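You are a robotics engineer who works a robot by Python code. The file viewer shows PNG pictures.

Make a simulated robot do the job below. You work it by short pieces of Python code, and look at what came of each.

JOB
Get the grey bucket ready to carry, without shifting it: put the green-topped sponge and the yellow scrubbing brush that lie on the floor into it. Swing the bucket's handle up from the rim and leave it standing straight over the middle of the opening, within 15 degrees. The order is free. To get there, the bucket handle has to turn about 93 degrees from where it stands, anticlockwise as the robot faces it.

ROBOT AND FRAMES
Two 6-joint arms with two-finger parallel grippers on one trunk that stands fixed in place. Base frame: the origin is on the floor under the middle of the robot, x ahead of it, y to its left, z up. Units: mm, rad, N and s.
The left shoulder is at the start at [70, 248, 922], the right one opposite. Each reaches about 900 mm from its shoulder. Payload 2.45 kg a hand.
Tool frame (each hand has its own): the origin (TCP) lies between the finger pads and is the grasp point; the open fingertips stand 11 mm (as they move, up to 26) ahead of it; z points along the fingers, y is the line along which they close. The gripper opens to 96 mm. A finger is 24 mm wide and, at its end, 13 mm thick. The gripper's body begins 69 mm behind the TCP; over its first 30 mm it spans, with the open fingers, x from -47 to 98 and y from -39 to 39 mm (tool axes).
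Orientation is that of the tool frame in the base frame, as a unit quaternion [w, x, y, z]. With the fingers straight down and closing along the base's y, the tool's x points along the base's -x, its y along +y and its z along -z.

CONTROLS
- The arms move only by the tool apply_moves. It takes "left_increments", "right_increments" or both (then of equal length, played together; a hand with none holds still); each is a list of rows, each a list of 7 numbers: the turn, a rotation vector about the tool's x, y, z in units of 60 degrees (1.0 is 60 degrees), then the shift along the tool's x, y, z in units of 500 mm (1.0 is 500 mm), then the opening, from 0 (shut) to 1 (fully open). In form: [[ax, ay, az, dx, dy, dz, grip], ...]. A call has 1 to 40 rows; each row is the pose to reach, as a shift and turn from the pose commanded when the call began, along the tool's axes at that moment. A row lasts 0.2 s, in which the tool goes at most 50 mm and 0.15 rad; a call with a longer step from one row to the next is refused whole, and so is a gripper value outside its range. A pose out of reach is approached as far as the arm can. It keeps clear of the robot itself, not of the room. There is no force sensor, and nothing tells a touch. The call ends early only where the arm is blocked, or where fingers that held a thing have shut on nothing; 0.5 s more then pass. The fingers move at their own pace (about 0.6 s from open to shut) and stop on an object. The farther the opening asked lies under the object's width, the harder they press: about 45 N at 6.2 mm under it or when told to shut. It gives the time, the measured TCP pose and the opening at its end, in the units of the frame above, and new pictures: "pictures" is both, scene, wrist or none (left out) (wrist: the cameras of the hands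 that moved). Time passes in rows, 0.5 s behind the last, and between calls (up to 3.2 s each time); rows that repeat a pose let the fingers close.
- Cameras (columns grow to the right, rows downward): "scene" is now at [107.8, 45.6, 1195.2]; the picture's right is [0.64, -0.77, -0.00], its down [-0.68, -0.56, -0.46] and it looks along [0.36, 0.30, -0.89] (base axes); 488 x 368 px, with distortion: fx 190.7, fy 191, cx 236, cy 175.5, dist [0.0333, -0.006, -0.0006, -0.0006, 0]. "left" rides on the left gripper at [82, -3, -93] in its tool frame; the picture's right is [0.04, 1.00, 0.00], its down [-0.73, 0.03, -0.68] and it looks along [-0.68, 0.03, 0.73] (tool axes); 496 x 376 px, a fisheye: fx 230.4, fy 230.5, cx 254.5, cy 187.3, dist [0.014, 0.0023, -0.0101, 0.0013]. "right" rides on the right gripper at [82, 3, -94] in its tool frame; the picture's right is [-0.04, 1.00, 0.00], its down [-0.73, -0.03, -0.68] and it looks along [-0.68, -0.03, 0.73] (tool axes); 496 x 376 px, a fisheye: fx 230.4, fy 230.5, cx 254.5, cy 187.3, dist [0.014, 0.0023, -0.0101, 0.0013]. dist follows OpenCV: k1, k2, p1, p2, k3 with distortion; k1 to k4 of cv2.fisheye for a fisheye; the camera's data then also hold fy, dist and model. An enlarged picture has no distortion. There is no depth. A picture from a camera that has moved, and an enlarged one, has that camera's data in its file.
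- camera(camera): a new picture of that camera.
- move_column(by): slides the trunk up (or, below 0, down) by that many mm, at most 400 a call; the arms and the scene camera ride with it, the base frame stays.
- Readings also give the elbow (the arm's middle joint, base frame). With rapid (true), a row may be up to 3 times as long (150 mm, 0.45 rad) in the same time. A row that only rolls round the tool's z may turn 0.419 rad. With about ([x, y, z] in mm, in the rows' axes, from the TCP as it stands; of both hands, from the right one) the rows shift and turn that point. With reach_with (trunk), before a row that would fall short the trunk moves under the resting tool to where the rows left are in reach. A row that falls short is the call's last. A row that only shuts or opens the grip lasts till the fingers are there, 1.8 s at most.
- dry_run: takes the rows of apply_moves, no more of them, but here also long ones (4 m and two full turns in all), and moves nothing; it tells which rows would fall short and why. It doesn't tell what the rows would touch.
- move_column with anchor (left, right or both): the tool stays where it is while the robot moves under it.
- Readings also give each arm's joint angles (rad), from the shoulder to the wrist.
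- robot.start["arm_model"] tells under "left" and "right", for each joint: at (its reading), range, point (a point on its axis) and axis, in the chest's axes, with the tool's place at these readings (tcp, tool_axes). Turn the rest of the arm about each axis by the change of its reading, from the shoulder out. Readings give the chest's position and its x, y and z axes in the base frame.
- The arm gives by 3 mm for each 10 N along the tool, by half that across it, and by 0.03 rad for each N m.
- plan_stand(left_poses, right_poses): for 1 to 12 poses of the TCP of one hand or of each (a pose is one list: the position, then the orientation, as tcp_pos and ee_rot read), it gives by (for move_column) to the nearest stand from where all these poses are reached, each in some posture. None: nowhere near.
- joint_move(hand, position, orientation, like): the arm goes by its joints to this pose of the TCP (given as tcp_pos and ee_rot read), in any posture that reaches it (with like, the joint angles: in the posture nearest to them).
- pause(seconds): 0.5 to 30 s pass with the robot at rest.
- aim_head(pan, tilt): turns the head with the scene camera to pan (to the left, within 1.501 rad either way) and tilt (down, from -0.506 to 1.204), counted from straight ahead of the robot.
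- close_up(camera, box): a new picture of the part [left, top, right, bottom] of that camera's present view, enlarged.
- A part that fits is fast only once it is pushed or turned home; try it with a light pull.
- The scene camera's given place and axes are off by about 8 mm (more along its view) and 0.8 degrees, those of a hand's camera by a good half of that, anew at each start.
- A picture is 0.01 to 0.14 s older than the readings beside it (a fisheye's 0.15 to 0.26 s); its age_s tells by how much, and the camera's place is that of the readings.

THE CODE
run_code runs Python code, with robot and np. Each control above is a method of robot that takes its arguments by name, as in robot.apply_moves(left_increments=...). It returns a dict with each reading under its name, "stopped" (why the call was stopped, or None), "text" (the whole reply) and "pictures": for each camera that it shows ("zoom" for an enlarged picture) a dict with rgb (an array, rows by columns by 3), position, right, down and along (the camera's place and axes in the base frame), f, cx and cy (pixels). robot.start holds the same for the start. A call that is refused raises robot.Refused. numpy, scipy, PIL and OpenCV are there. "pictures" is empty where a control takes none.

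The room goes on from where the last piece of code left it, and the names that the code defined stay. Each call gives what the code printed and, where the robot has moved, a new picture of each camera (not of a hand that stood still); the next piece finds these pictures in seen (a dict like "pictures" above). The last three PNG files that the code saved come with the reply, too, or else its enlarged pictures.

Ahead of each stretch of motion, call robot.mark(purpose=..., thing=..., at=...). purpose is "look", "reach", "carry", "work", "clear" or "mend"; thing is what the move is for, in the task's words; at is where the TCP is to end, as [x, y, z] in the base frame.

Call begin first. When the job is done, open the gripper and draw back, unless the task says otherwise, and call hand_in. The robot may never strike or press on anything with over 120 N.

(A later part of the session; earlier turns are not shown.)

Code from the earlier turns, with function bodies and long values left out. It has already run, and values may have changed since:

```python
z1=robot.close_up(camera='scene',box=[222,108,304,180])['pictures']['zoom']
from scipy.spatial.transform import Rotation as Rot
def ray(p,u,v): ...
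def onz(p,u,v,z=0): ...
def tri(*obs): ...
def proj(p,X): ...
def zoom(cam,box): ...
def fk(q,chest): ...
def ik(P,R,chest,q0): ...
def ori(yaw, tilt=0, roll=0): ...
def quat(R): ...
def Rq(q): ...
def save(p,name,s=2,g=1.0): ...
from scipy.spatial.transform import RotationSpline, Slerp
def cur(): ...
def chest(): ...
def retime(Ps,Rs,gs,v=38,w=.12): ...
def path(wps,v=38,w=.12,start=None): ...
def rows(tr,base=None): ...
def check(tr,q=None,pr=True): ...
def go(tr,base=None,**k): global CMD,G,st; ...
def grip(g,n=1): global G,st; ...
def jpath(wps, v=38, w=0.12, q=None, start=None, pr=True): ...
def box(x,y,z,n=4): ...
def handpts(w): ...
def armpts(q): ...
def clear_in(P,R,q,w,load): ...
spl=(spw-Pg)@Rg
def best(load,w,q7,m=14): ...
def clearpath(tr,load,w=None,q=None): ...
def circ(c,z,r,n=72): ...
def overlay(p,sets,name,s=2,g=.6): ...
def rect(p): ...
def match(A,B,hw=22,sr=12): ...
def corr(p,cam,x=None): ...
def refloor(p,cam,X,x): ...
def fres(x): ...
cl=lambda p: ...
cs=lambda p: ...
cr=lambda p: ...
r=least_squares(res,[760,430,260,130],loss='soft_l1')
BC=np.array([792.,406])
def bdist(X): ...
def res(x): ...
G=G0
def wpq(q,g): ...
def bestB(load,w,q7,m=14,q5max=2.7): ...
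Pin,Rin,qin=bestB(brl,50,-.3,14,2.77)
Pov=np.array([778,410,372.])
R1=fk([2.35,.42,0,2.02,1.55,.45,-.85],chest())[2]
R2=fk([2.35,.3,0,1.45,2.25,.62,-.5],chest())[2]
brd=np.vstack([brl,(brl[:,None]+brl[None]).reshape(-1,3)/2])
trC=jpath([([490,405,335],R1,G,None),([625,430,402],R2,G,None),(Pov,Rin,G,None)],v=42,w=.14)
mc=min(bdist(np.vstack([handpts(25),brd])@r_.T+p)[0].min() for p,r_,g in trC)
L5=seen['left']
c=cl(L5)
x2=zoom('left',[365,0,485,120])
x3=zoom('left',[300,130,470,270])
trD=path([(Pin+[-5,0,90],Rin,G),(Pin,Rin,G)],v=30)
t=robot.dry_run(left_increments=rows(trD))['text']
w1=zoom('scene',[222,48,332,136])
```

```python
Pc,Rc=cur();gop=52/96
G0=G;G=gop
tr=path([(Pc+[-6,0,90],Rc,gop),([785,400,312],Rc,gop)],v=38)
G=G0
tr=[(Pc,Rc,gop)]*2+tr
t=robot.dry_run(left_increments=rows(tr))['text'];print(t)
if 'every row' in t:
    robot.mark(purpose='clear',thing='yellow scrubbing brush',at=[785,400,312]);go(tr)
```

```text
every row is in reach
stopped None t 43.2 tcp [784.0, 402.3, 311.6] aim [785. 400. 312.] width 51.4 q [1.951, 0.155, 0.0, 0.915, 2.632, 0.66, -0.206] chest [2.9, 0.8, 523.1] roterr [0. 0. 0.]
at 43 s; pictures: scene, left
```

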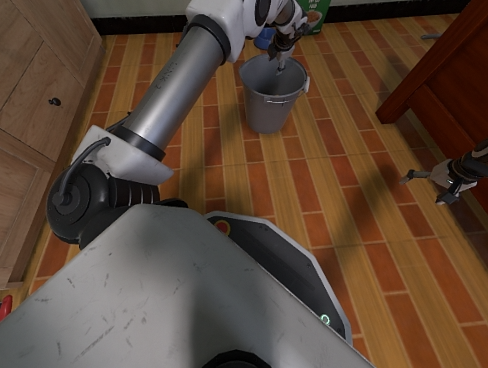

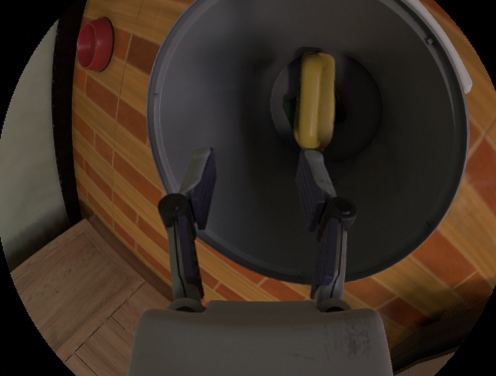

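```python
L6=seen['left']
al=np.radians(24.5);A=np.array([np.cos(al),np.sin(al),0]);N=np.array([np.sin(al),-np.cos(al),0]);Z=np.array([0,0,1.]);C=np.array([792,406,247.])
def loc(X): return (np.atleast_2d(X)-C)@np.array([A,N,Z]).T
for z in (240,244): print(loc([onz(cl(x2),176,232,z),onz(cl(x2),260,376,z),onz(cl(x2),226,305,z)]))
print('lug',loc([onz(cl(x3),133,305.5,256),onz(cl(x3),178,292,256)]))
print(loc([[660.2,345.5,245.7],[813.2,255.7,239.9],[880.6,285.8,245]]))
def hpose(th,s,rad,phi,t=0,beta=0):
    # th: elevation of the handle (deg); s along hinge; rad from hinge; t tangential offset; phi inward lean of fingers; beta lead of the hand's roll
    e=lambda a:np.cos(np.radians(a))*N+np.sin(np.radians(a))*Z
    P=C+s*A+rad*e(th)+t*e(th+90)
    f=np.radians(phi);z=np.cos(f)*A-np.sin(f)*e(th+beta);x=np.sin(f)*A+np.cos(f)*e(th+beta)
    return P,np.array([x,np.cross(z,x),z]).T
for phi in (15,20,25):
    q=[1.378,-.18,0,.534,1.048,1.087,.841]
    for th in (-3,15,30,45,60,75,90):
        P,R=hpose(th,-35,154,phi);q,e=ik(P,R,chest(),q);print(phi,th,P.round(),q,round(e,1),'arm',(bdist(armpts(q))[0].min()-50).round(),'hand',bdist(handpts(40)@R.T+P)[0].min().round())
```

```text
[[ 39.553 151.753  -7.   ]
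 [-42.507 152.09   -7.   ]
 [ -3.078 153.821  -7.   ]]
[[ 38.89  150.259  -3.   ]
 [-41.76  150.59   -3.   ]
 [ -3.009 152.29   -3.   ]]
lug [[-145.107  -14.982    9.   ]
 [-145.844    9.953    9.   ]]
[[-145.022    0.396   -1.3  ]
 [ -43.037  145.559   -7.1  ]
 [  30.776  146.119   -2.   ]]
15 -3 [824. 252. 239.] [ 1.404 -0.199  0.     0.623  1.022  1.135  0.851] 0.0 arm 125.0 hand 7.0
15 15 [822. 256. 287.] [ 1.627 -0.208  0.     0.914  1.069  1.08   1.218] 0.0 arm 123.0 hand 3.0
15 30 [815. 270. 324.] [ 1.787 -0.191  0.     1.11   1.056  1.002  1.524] 0.0 arm 128.0 hand 21.0
15 45 [805. 292. 356.] [ 1.922 -0.148  0.     1.281  0.98   0.922  1.844] 0.0 arm 138.0 hand 48.0
15 60 [792. 321. 380.] [ 2.032 -0.074  0.     1.426  0.837  0.862  2.179] 0.0 arm 149.0 hand 71.0
15 75 [777. 355. 396.] [2.113 0.029 0.    1.545 0.642 0.835 2.518] 0.0 arm 158.0 hand 92.0
15 90 [760. 391. 401.] [2.163 0.158 0.    1.634 0.42  0.841 2.843] 0.0 arm 161.0 hand 108.0
20 -3 [824. 252. 239.] [ 1.293 -0.21   0.     0.367  1.138  1.147  0.669] 0.0 arm 132.0 hand 7.0
20 15 [822. 256. 287.] [ 1.594 -0.221  0.     0.81   1.202  1.098  1.096] 0.0 arm 131.0 hand 2.0
20 30 [815. 270. 324.] [ 1.775 -0.205  0.     1.042  1.207  0.995  1.401] 0.0 arm 137.0 hand 20.0
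20 45 [805. 292. 356.] [ 1.926 -0.161  0.     1.233  1.139  0.882  1.717] 0.0 arm 148.0 hand 55.0
20 60 [792. 321. 380.] [ 2.047 -0.085  0.     1.394  0.984  0.788  2.059] 0.0 arm 161.0 hand 77.0
20 75 [777. 355. 396.] [2.136 0.024 0.    1.524 0.753 0.733 2.422] 0.0 arm 171.0 hand 99.0
20 90 [760. 391. 401.] [2.192 0.162 0.    1.62  0.479 0.723 2.783] 0.0 arm 175.0 hand 115.0
25 -3 [824. 252. 239.] [ 1.216 -0.218  0.     0.181  1.22   1.16   0.534] 8.5 arm 138.0 hand 7.0
25 15 [822. 256. 287.] [ 1.248 -0.227  0.     0.035  1.439  1.13   0.571] 13.7 arm 140.0 hand 2.0
25 30 [815. 270. 324.] [ 1.332 -0.215  0.     0.035  1.611  1.128  0.661] 36.5 arm 147.0 hand 19.0
25 45 [805. 292. 356.] [ 1.414 -0.184  0.     0.035  1.791  1.118  0.735] 61.1 arm 158.0 hand 54.0
25 60 [792. 321. 380.] [ 1.489 -0.131  0.     0.035  1.984  1.098  0.786] 86.5 arm 174.0 hand 84.0
25 75 [777. 355. 396.] [ 1.556 -0.054  0.     0.035  2.207  1.065  0.797] 111.3 arm 197.0 hand 106.0
25 90 [760. 391. 401.] [1.611 0.055 0.    0.035 2.498 1.017 0.728] 133.8 arm 227.0 hand 122.0
at 43 s; pictures: none, as the robot has not moved
```

```python
PHI=17
Ph,Rh=hpose(-3,-33,154,PHI,t=10)
Pp,_=hpose(-3,-62,182,PHI,t=11.5)
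Pc,Rc=cur();sl=Slerp([0,1],Rot.from_matrix([Rc,Rh]))
tr=path([([798,290,335],sl(.55).as_matrix(),gop),([808,218,295],sl(.9).as_matrix(),gop),(Pp,Rh,gop)],v=36,w=.13)
def handpts(w):
    return np.vstack([box((-47,35),(-42,42),(-125,-69),6),box((-38,38),(-38,38),(-170,-125)),box((76,112),(-20,14),(-122,-82),3),box((40,80),(-12,12),(-150,-120),2)]+
      [box((-12,12),(sg*w/2,sg*(w/2+13)),(-20,25),5) for sg in (1,-1)]+[box((-14,14),(sg*w/2,sg*(w/2+24)),(-65,-20),4) for sg in (1,-1)])
clearpath(tr+[(Ph,Rh,gop)],spl[:0])
mc=min(bdist(handpts(52)@r_.T+p)[0].min() for p,r_,g in tr)
t=robot.dry_run(left_increments=rows(tr+[(Ph,Rh,gop)]+[(*hpose(th,-33,152,PHI),.3) for th in range(6,91,7)]))['text'];print(mc,t)
if mc>18 and 'every row' in t:
    robot.mark(purpose='reach',thing="bucket's handle",at=Ph.tolist());go(tr)
```

```text
[785. 395. 316.] [ 1.941  0.134  0.     0.924  2.572  0.644 -0.151] 0.0 hand 77.0 arm 179.0 minz 274.0
[786. 381. 323.] [ 1.965  0.093  0.     0.988  2.415  0.607 -0.003] 0.0 hand 71.0 arm 177.0 minz 279.0
[789. 360. 329.] [1.983 0.03  0.    1.059 2.171 0.588 0.231] 0.0 hand 60.0 arm 172.0 minz 284.0
[792. 339. 333.] [ 1.982 -0.034  0.     1.105  1.942  0.609  0.451] 0.0 hand 49.0 arm 167.0 minz 286.0
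[794. 317. 335.] [ 1.965 -0.095  0.     1.129  1.752  0.665  0.628] 0.0 hand 38.0 arm 164.0 minz 287.0
[797. 296. 335.] [ 1.937 -0.152  0.     1.133  1.604  0.744  0.754] 0.0 hand 27.0 arm 163.0 minz 288.0
[800. 273. 333.] [ 1.892 -0.206  0.     1.112  1.494  0.841  0.833] 0.0 hand 21.0 arm 165.0 minz 286.0
[803. 246. 323.] [ 1.816 -0.257  0.     1.052  1.407  0.952  0.87 ] 0.0 hand 13.0 arm 169.0 minz 277.0
[806. 225. 307.] [ 1.716 -0.287  0.     0.961  1.313  1.064  0.876] 0.0 hand 23.0 arm 173.0 minz 261.0
[809. 216. 283.] [ 1.589 -0.286  0.     0.839  1.198  1.16   0.863] 0.0 hand 28.0 arm 169.0 minz 234.0
[811. 215. 260.] [ 1.485 -0.275  0.     0.719  1.136  1.195  0.834] 0.0 hand 33.0 arm 167.0 minz 210.0
[811. 214. 249.] [ 1.427 -0.268  0.     0.645  1.107  1.205  0.812] 0.0 hand 33.0 arm 166.0 minz 197.0
[826. 252. 249.] [ 1.403 -0.205  0.     0.582  1.071  1.143  0.798] 0.0 hand 8.0 arm 126.0 minz 197.0
12.860693429123815 every row is in reach
at 43 s; pictures: scene
```

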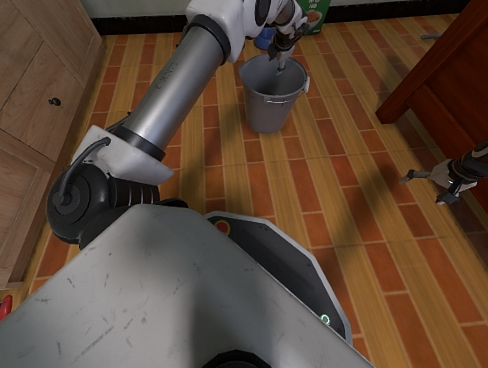

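```python
tr=path([([798,285,346],sl(.55).as_matrix(),gop),([809,216,312],sl(.9).as_matrix(),gop),(Pp,Rh,gop)],v=36,w=.13)
mc=min(bdist(handpts(52)@r_.T+p)[0].min() for p,r_,g in tr)
t=robot.dry_run(left_increments=rows(tr))['text'];print(mc,t)
if mc>18 and 'every row' in t:
    robot.mark(purpose='reach',thing="bucket's handle",at=Ph.tolist());go(tr)
```

```text
27.56174090713726 every row is in reach
stopped None t 47.0 tcp [813.0, 213.4, 252.0] aim [811.203 214.355 248.959] width 51.4 q [1.452, -0.272, 0.0, 0.672, 1.108, 1.215, 0.826] chest [2.6, -0.2, 523.1] roterr [-0.001 -0.004  0.002]
at 47 s; pictures: scene, left
```

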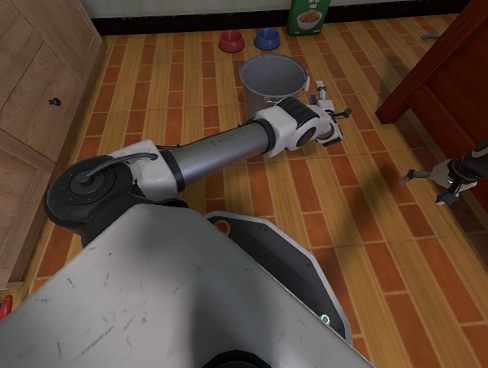

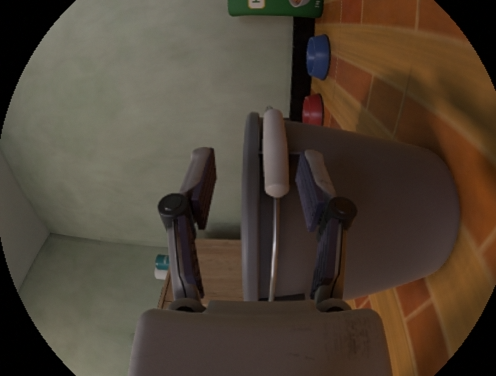

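```python
L7=seen['left'];x4=zoom('left',[205,95,335,225]);x5=zoom('scene',[280,55,360,125])
save(x4,'a.png',2,.6);save(x5,'b.png',2,.7)
```

```text
at 47 s; pictures: a.png, b.png
```

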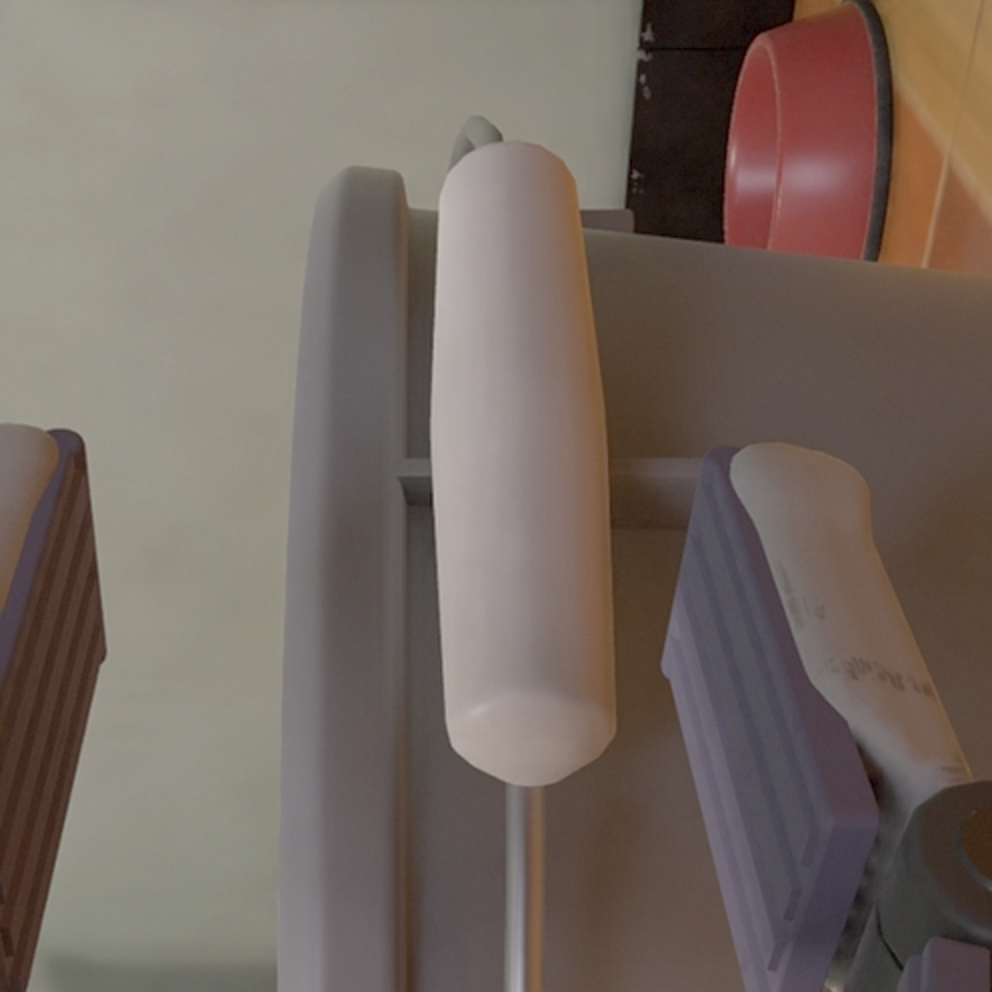

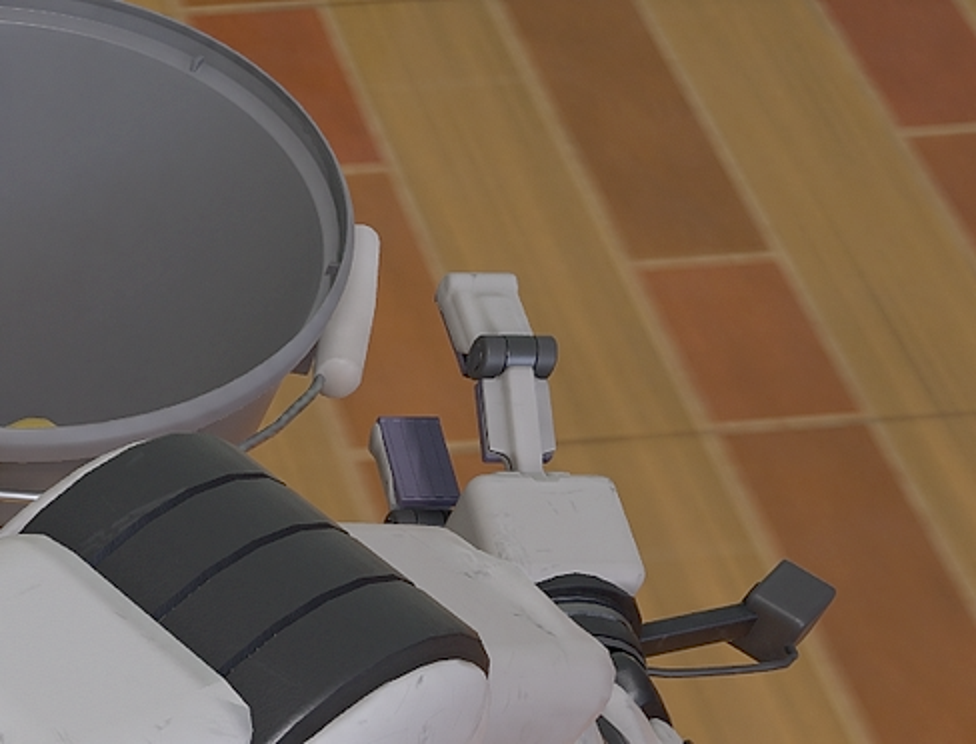

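```python
c=cl(x4)
g=tri((c,531/2,738/2),(cs(x5),340/2,379/2),(cs(z1),353,209));print('near end',loc(g[0]),g[1])
g=tri((c,530/2,693/2),(cl(x2),260,376));print('near outer',loc(g[0]),g[1])
g=tri((c,508/2,141/2),(cl(x2),176,232));print('far outer',loc(g[0]),g[1])
def onN(p,u,v,n):
    o,d=ray(p,u,v);return loc(o+d*(n-(o-C)@N)/(d@N))[0]
print('grip sides',onN(c,431/2,210,144.5),onN(c,606/2,210,144.5),onN(c,446/2,360,144.5),onN(c,615/2,360,144.5))
print('rim top/bottom',onN(c,290/2,235,135),onN(c,398/2,235,138),'rib',onN(c,650/2,465/2,136))
Pc,Rc=cur();print('tcp',loc(Pc))
for a,b in [((712,450),(438,417)),((664,668),(380,418))]:
    g=tri((c,a[0]/2,a[1]/2),(cs(x5),b[0]/2,b[1]/2));print('lower pad tip',loc(g[0]),(g[0]-Pc)@Rc,g[1])
print('wire',onN(cl(L7),271,299,100))
```

```text
near end [[-43.073 146.647  -8.984]] [0.5, 0.7, 0.3]
near outer [[-42.048 152.916  -8.115]] [0.8, 0.8]
far outer [[ 39.783 152.294  -8.523]] [0.0, 0.0]
grip sides [  1.281 144.5     1.317] [  1.147 144.5   -19.196] [-39.408 144.5     0.062] [-39.423 144.5   -17.618]
rim top/bottom [  1.528 135.     18.544] [ -0.945 138.      5.232] rib [  1.259 136.    -25.439]
tcp [[-60.761 183.967   5.   ]]
lower pad tip [[-39.239 187.782 -21.149]] [11.202 25.995 18.981] [0.5, 0.5]
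lower pad tip [[-46.807 165.963 -19.817]] [-11.915  25.729  18.186] [0.7, 0.7]
wire [-115.651  100.      -5.116]
at 47 s; pictures: none, as the robot has not moved
```

```python
C=np.array([792,406,246.])
Ph,Rh=hpose(-3,-37,159.5,PHI,t=10)
tr=path([(Ph,Rh,gop)],v=14)
go(tr);print(loc(cur()[0]),loc(Ph))
x6=zoom('left',[195,115,325,245]);x7=zoom('scene',[275,55,355,125])
save(x6,'a.png',2,.6);save(x7,'b.png',2,.7)
```

```text
stopped None t 48.3 tcp [824.6, 246.2, 245.7] aim [824.601 245.24  247.639] width 51.4 q [1.419, -0.216, 0.0, 0.609, 1.072, 1.166, 0.815] chest [2.6, -0.1, 523.1] roterr [-0.001 -0.004  0.002]
[[-36.603 158.931  -0.3  ]] [[-37.    159.805   1.639]]
at 48 s; pictures: scene, left, a.png, b.png
```

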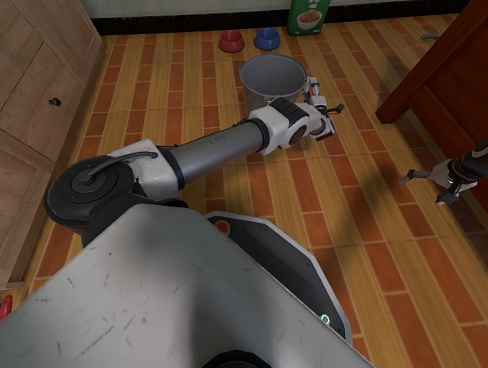

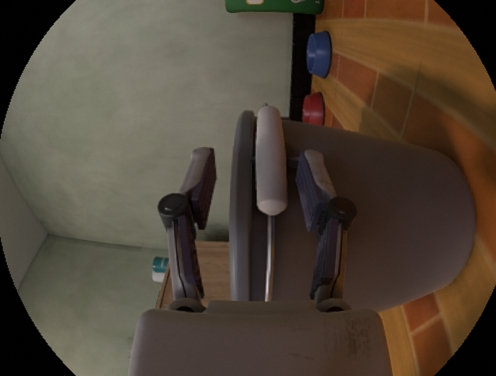

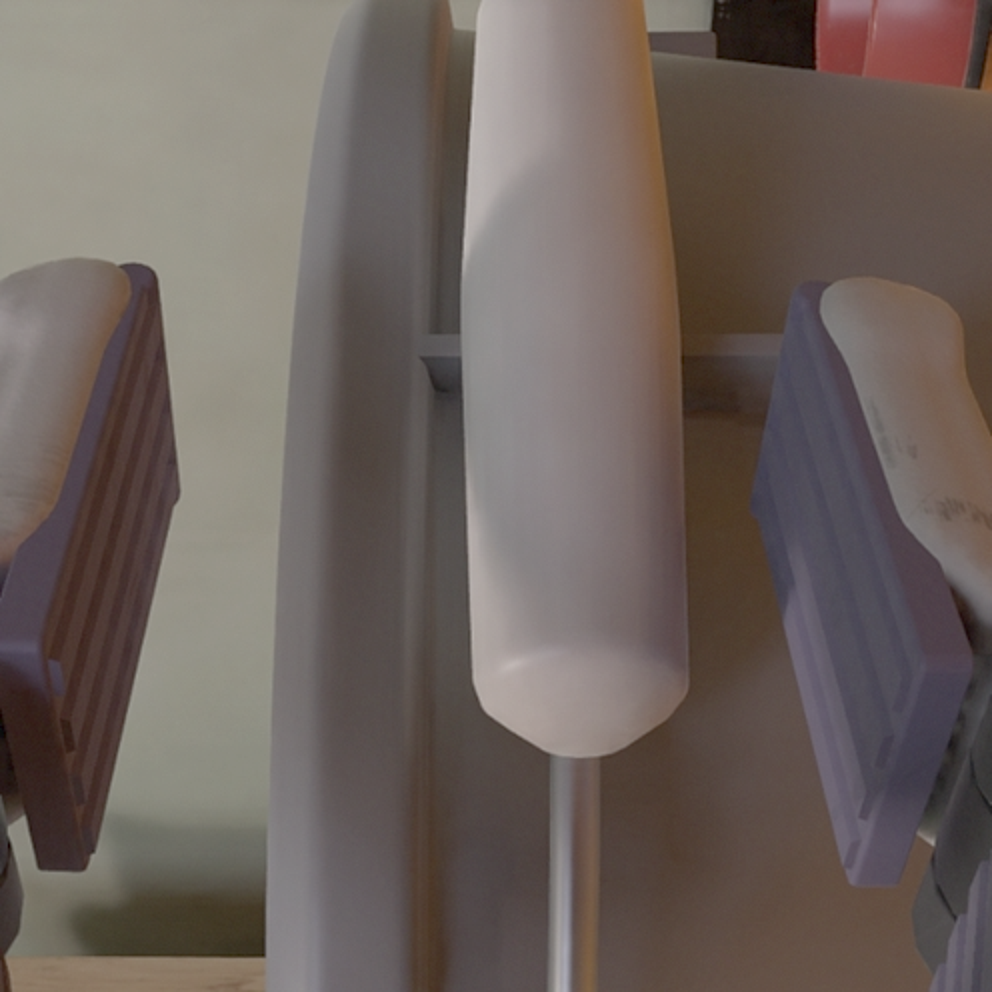

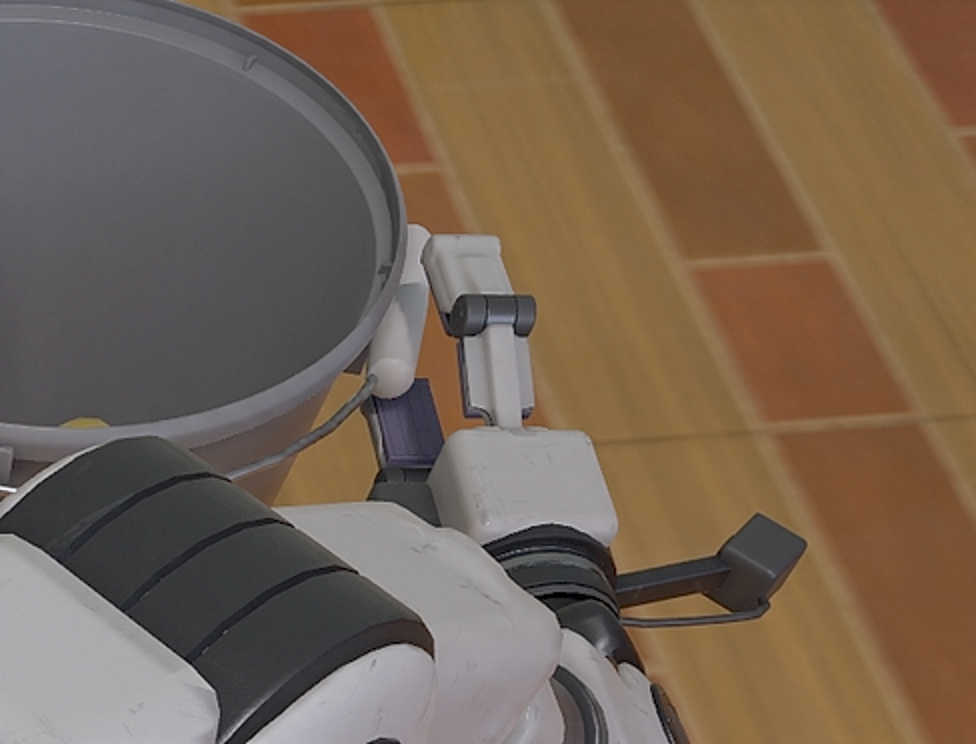

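```python
def arc(u):
    rad=np.interp(u,[24,50],[159,153]);s=np.interp(u,[24,50],[-36.6,-33]);w=np.interp(u,[2,16],[52,26])
    P,R=hpose(u,s,rad,PHI,beta=np.interp(u,[0,16],[-3,-1]));return P,R,w/96
tr=[arc(u) for u in (1,2.5,4.5,7,9.5,12,15,18,21,24.5,28,31,33,34)]
t=robot.dry_run(left_increments=rows(tr+[arc(u) for u in np.linspace(38,91,12)]))['text'];print(t)
if 'every row' in t:
    robot.mark(purpose='work',thing="bucket's handle",at=arc(91)[0].tolist());go(tr)
    print(loc(cur()[0]),loc(tr[-1][0]))
    w1=zoom('scene',[222,30,342,136]);overlay(cs(w1),[circ(r.x,r.x[2],r.x[3]),circ(r.x,0,105)],'b.png')
```

```text
every row is in reach
stopped None t 51.6 tcp [812.6, 272.5, 333.8] aim [813.826 273.189 333.621] width 25.1 q [1.843, -0.195, 0.0, 1.155, 1.105, 0.977, 1.55] chest [2.7, -0.1, 523.1] roterr [ 0.     0.005 -0.006]
[[-36.616 130.023  87.8  ]] [[-35.215 129.904  87.621]]
at 52 s; pictures: scene, left, b.png
```

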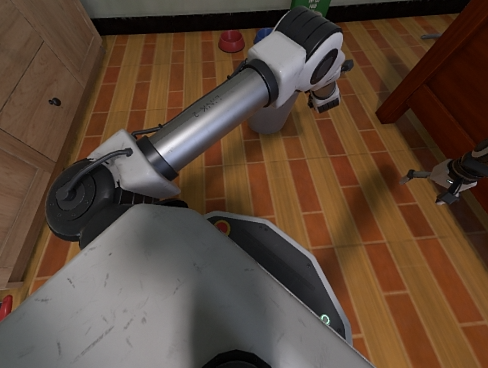

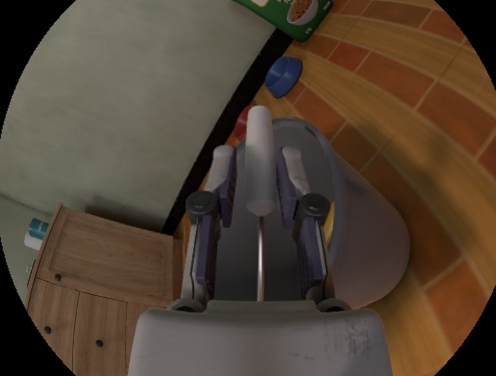

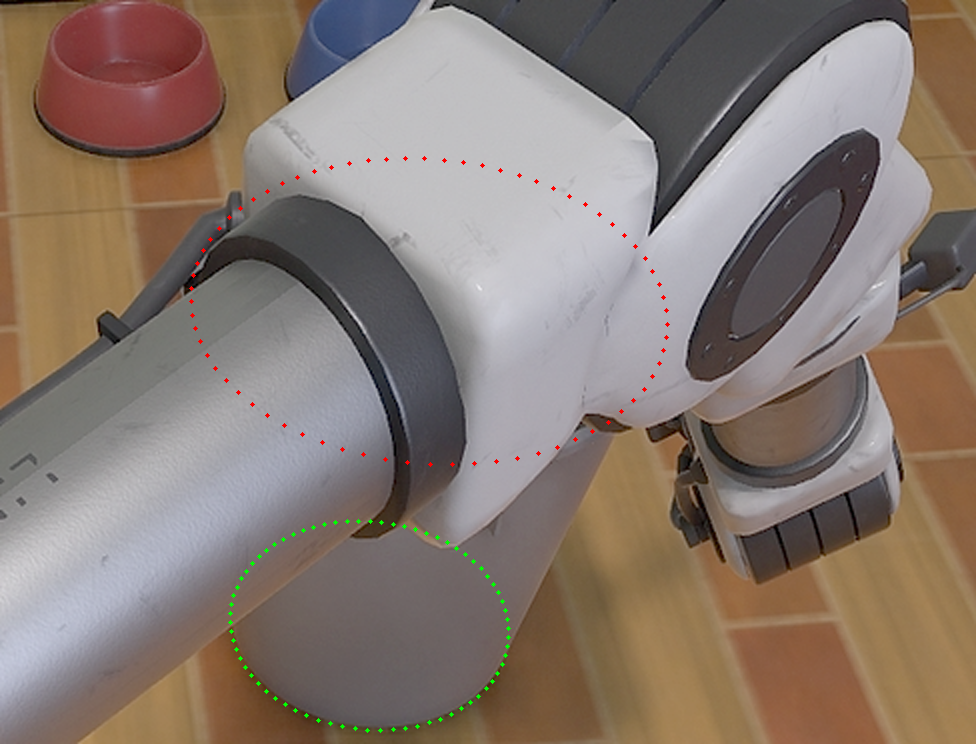

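```python
tr=[arc(u) for u in (35.5,38,42,47,52,57,62,67,72,77,82,86,89,90.5,91)]
go(tr);print(loc(cur()[0]),loc(tr[-1][0]))
w1=zoom('scene',[212,5,352,140]);overlay(cs(w1),[circ(r.x,r.x[2],r.x[3]),circ(r.x,0,105)],'b.png')
```

```text
stopped None t 54.8 tcp [760.8, 395.7, 399.7] aim [760.864 394.745 398.977] width 25.1 q [2.189, 0.168, 0.0, 1.639, 0.436, 0.799, 2.82] chest [2.5, 0.3, 523.1] roterr [-0.001 -0.002  0.005]
[[-32.662  -3.566 153.7  ]] [[-33.     -2.67  152.977]]
at 55 s; pictures: scene, left, b.png
```

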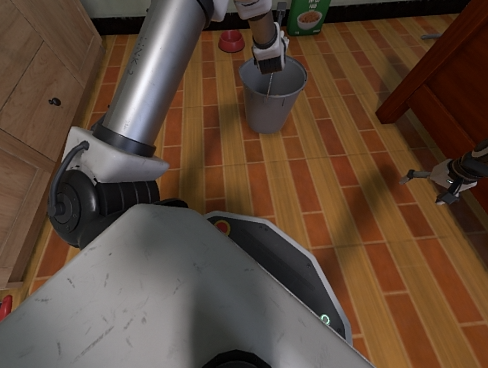

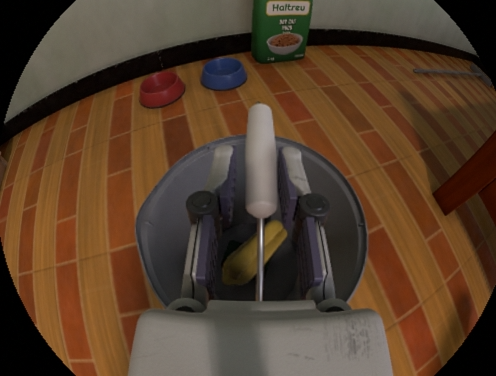

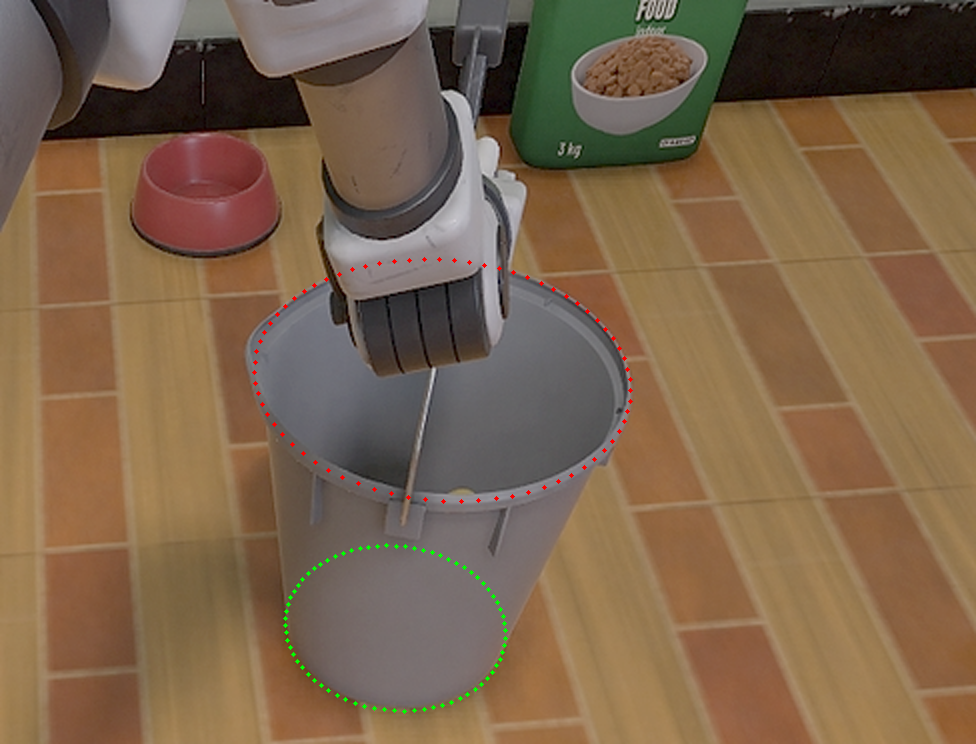

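```python
Pc,Rc=cur();Pe=Pc-105*A+60*Z
G=.6
tr=[(Pc,Rc,.6)]+path([(Pe,Rc,1.)],v=28)
t=robot.dry_run(left_increments=rows(tr))['text'];print(t)
if 'every row' in t:
    robot.mark(purpose='clear',thing="bucket's handle",at=Pe.tolist());go(tr)
```

```text
every row is in reach
stopped None t 57.2 tcp [664.2, 352.2, 459.2] aim [665.254 352.157 459.7  ] width 95.9 q [2.461, 0.079, 0.0, 2.047, 0.487, 0.927, 2.889] chest [2.2, 0.2, 523.1] roterr [0.001 0.002 0.001]
at 57 s; pictures: scene, left
```

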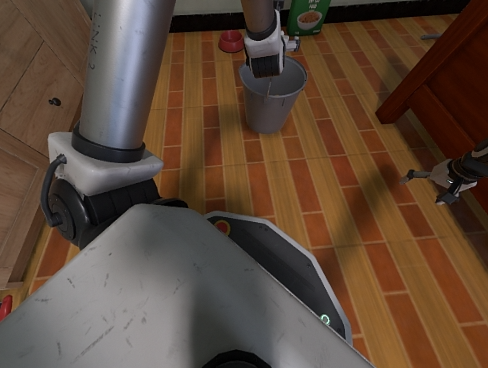

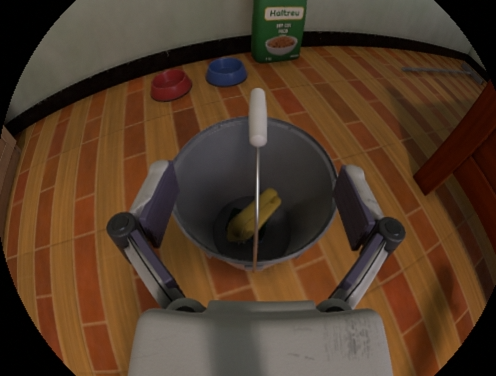

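```python
L8=robot.camera(camera='left')['pictures']['left'];c=cl(L8)
g=loc(onz(c,258,140,390))[0];print(g,'deg from upright',np.degrees(np.arctan2(g[1],144)))
hw=np.array([C+145*np.cos(a)*A+144*np.sin(a)*Z for a in np.linspace(0,np.pi,15)])
overlay(c,[circ(BC,262,138.5),hw],'a.png')
x8=zoom('left',[205,175,305,275]);save(x8,'b.png',1.5,.5)
w1=zoom('scene',[222,48,332,136]);overlay(cs(w1),[circ(r.x,r.x[2],r.x[3]),circ(r.x,0,105)],'c.png')
```

```text
[-40.05   -1.503 144.   ] deg from upright -0.5978650737052666
at 57 s; pictures: a.png, b.png, c.png
```

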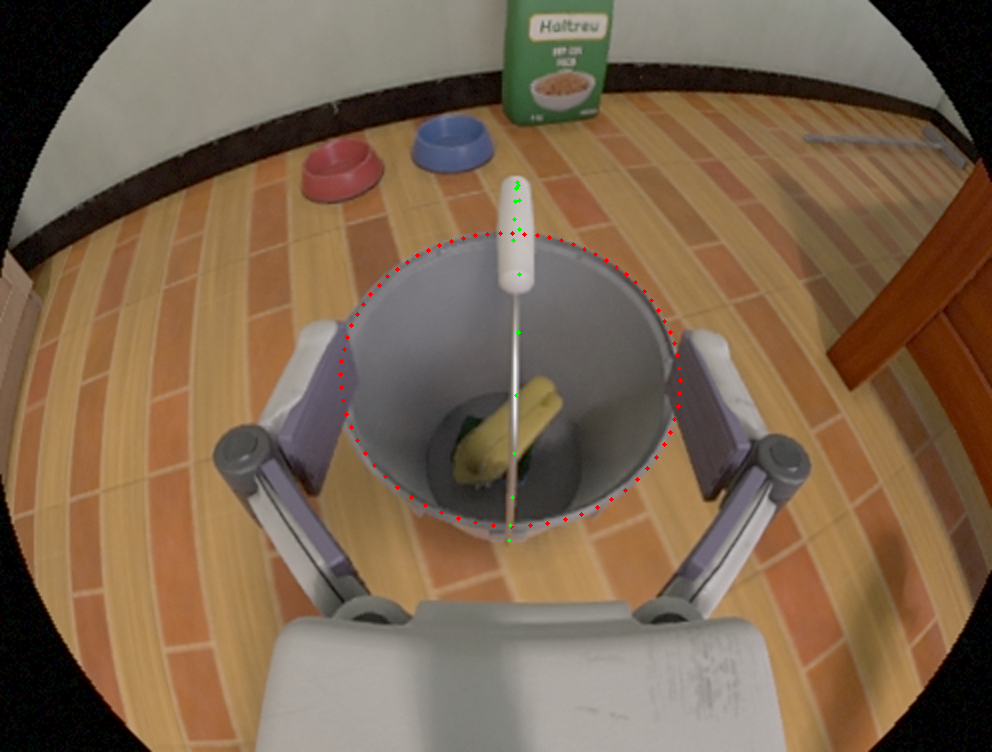

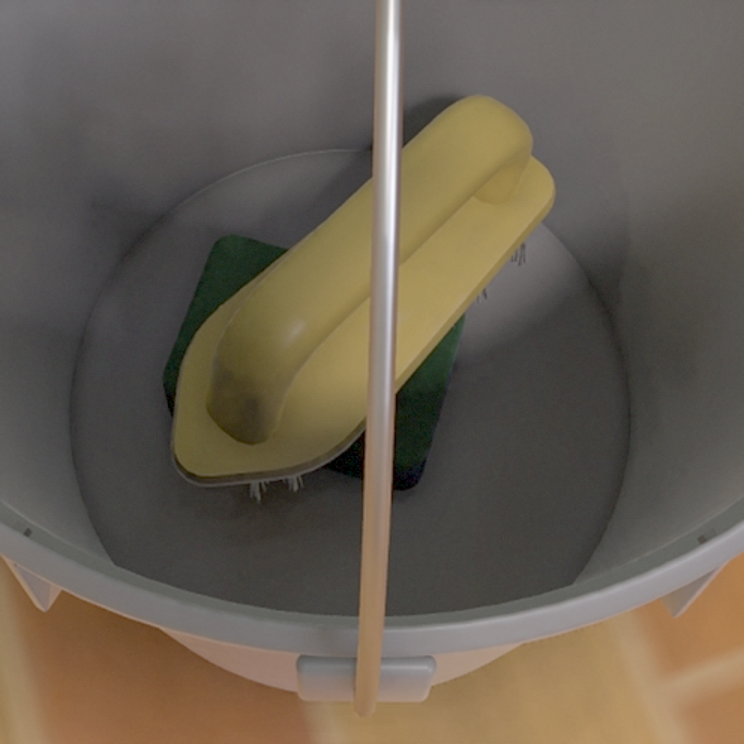

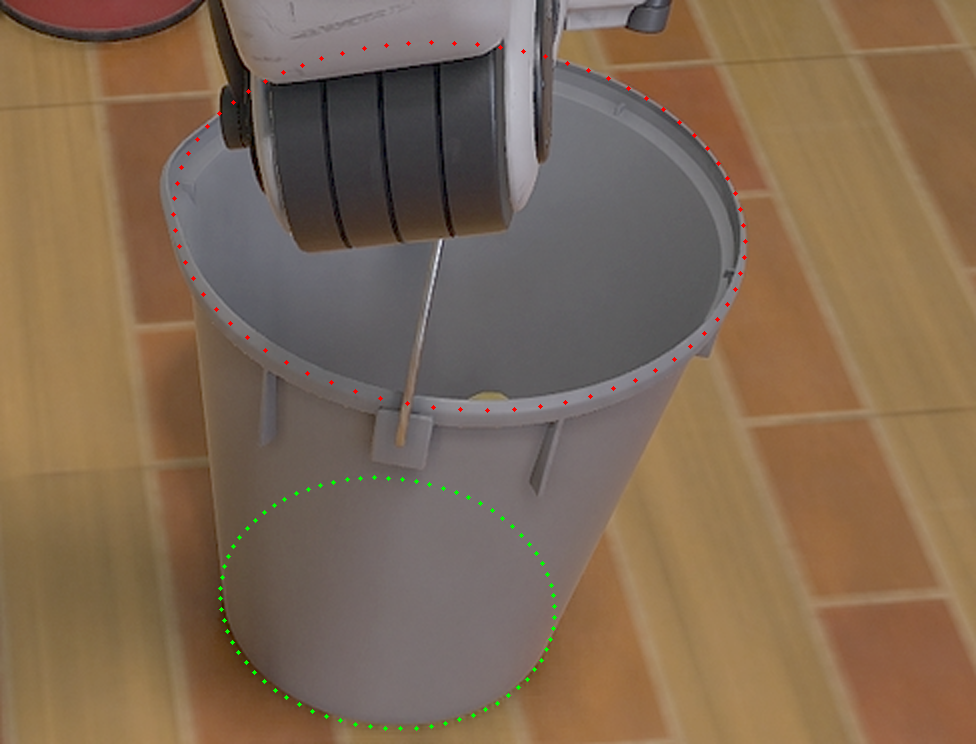

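Request:
hand_in()

```text
Handed in.
```

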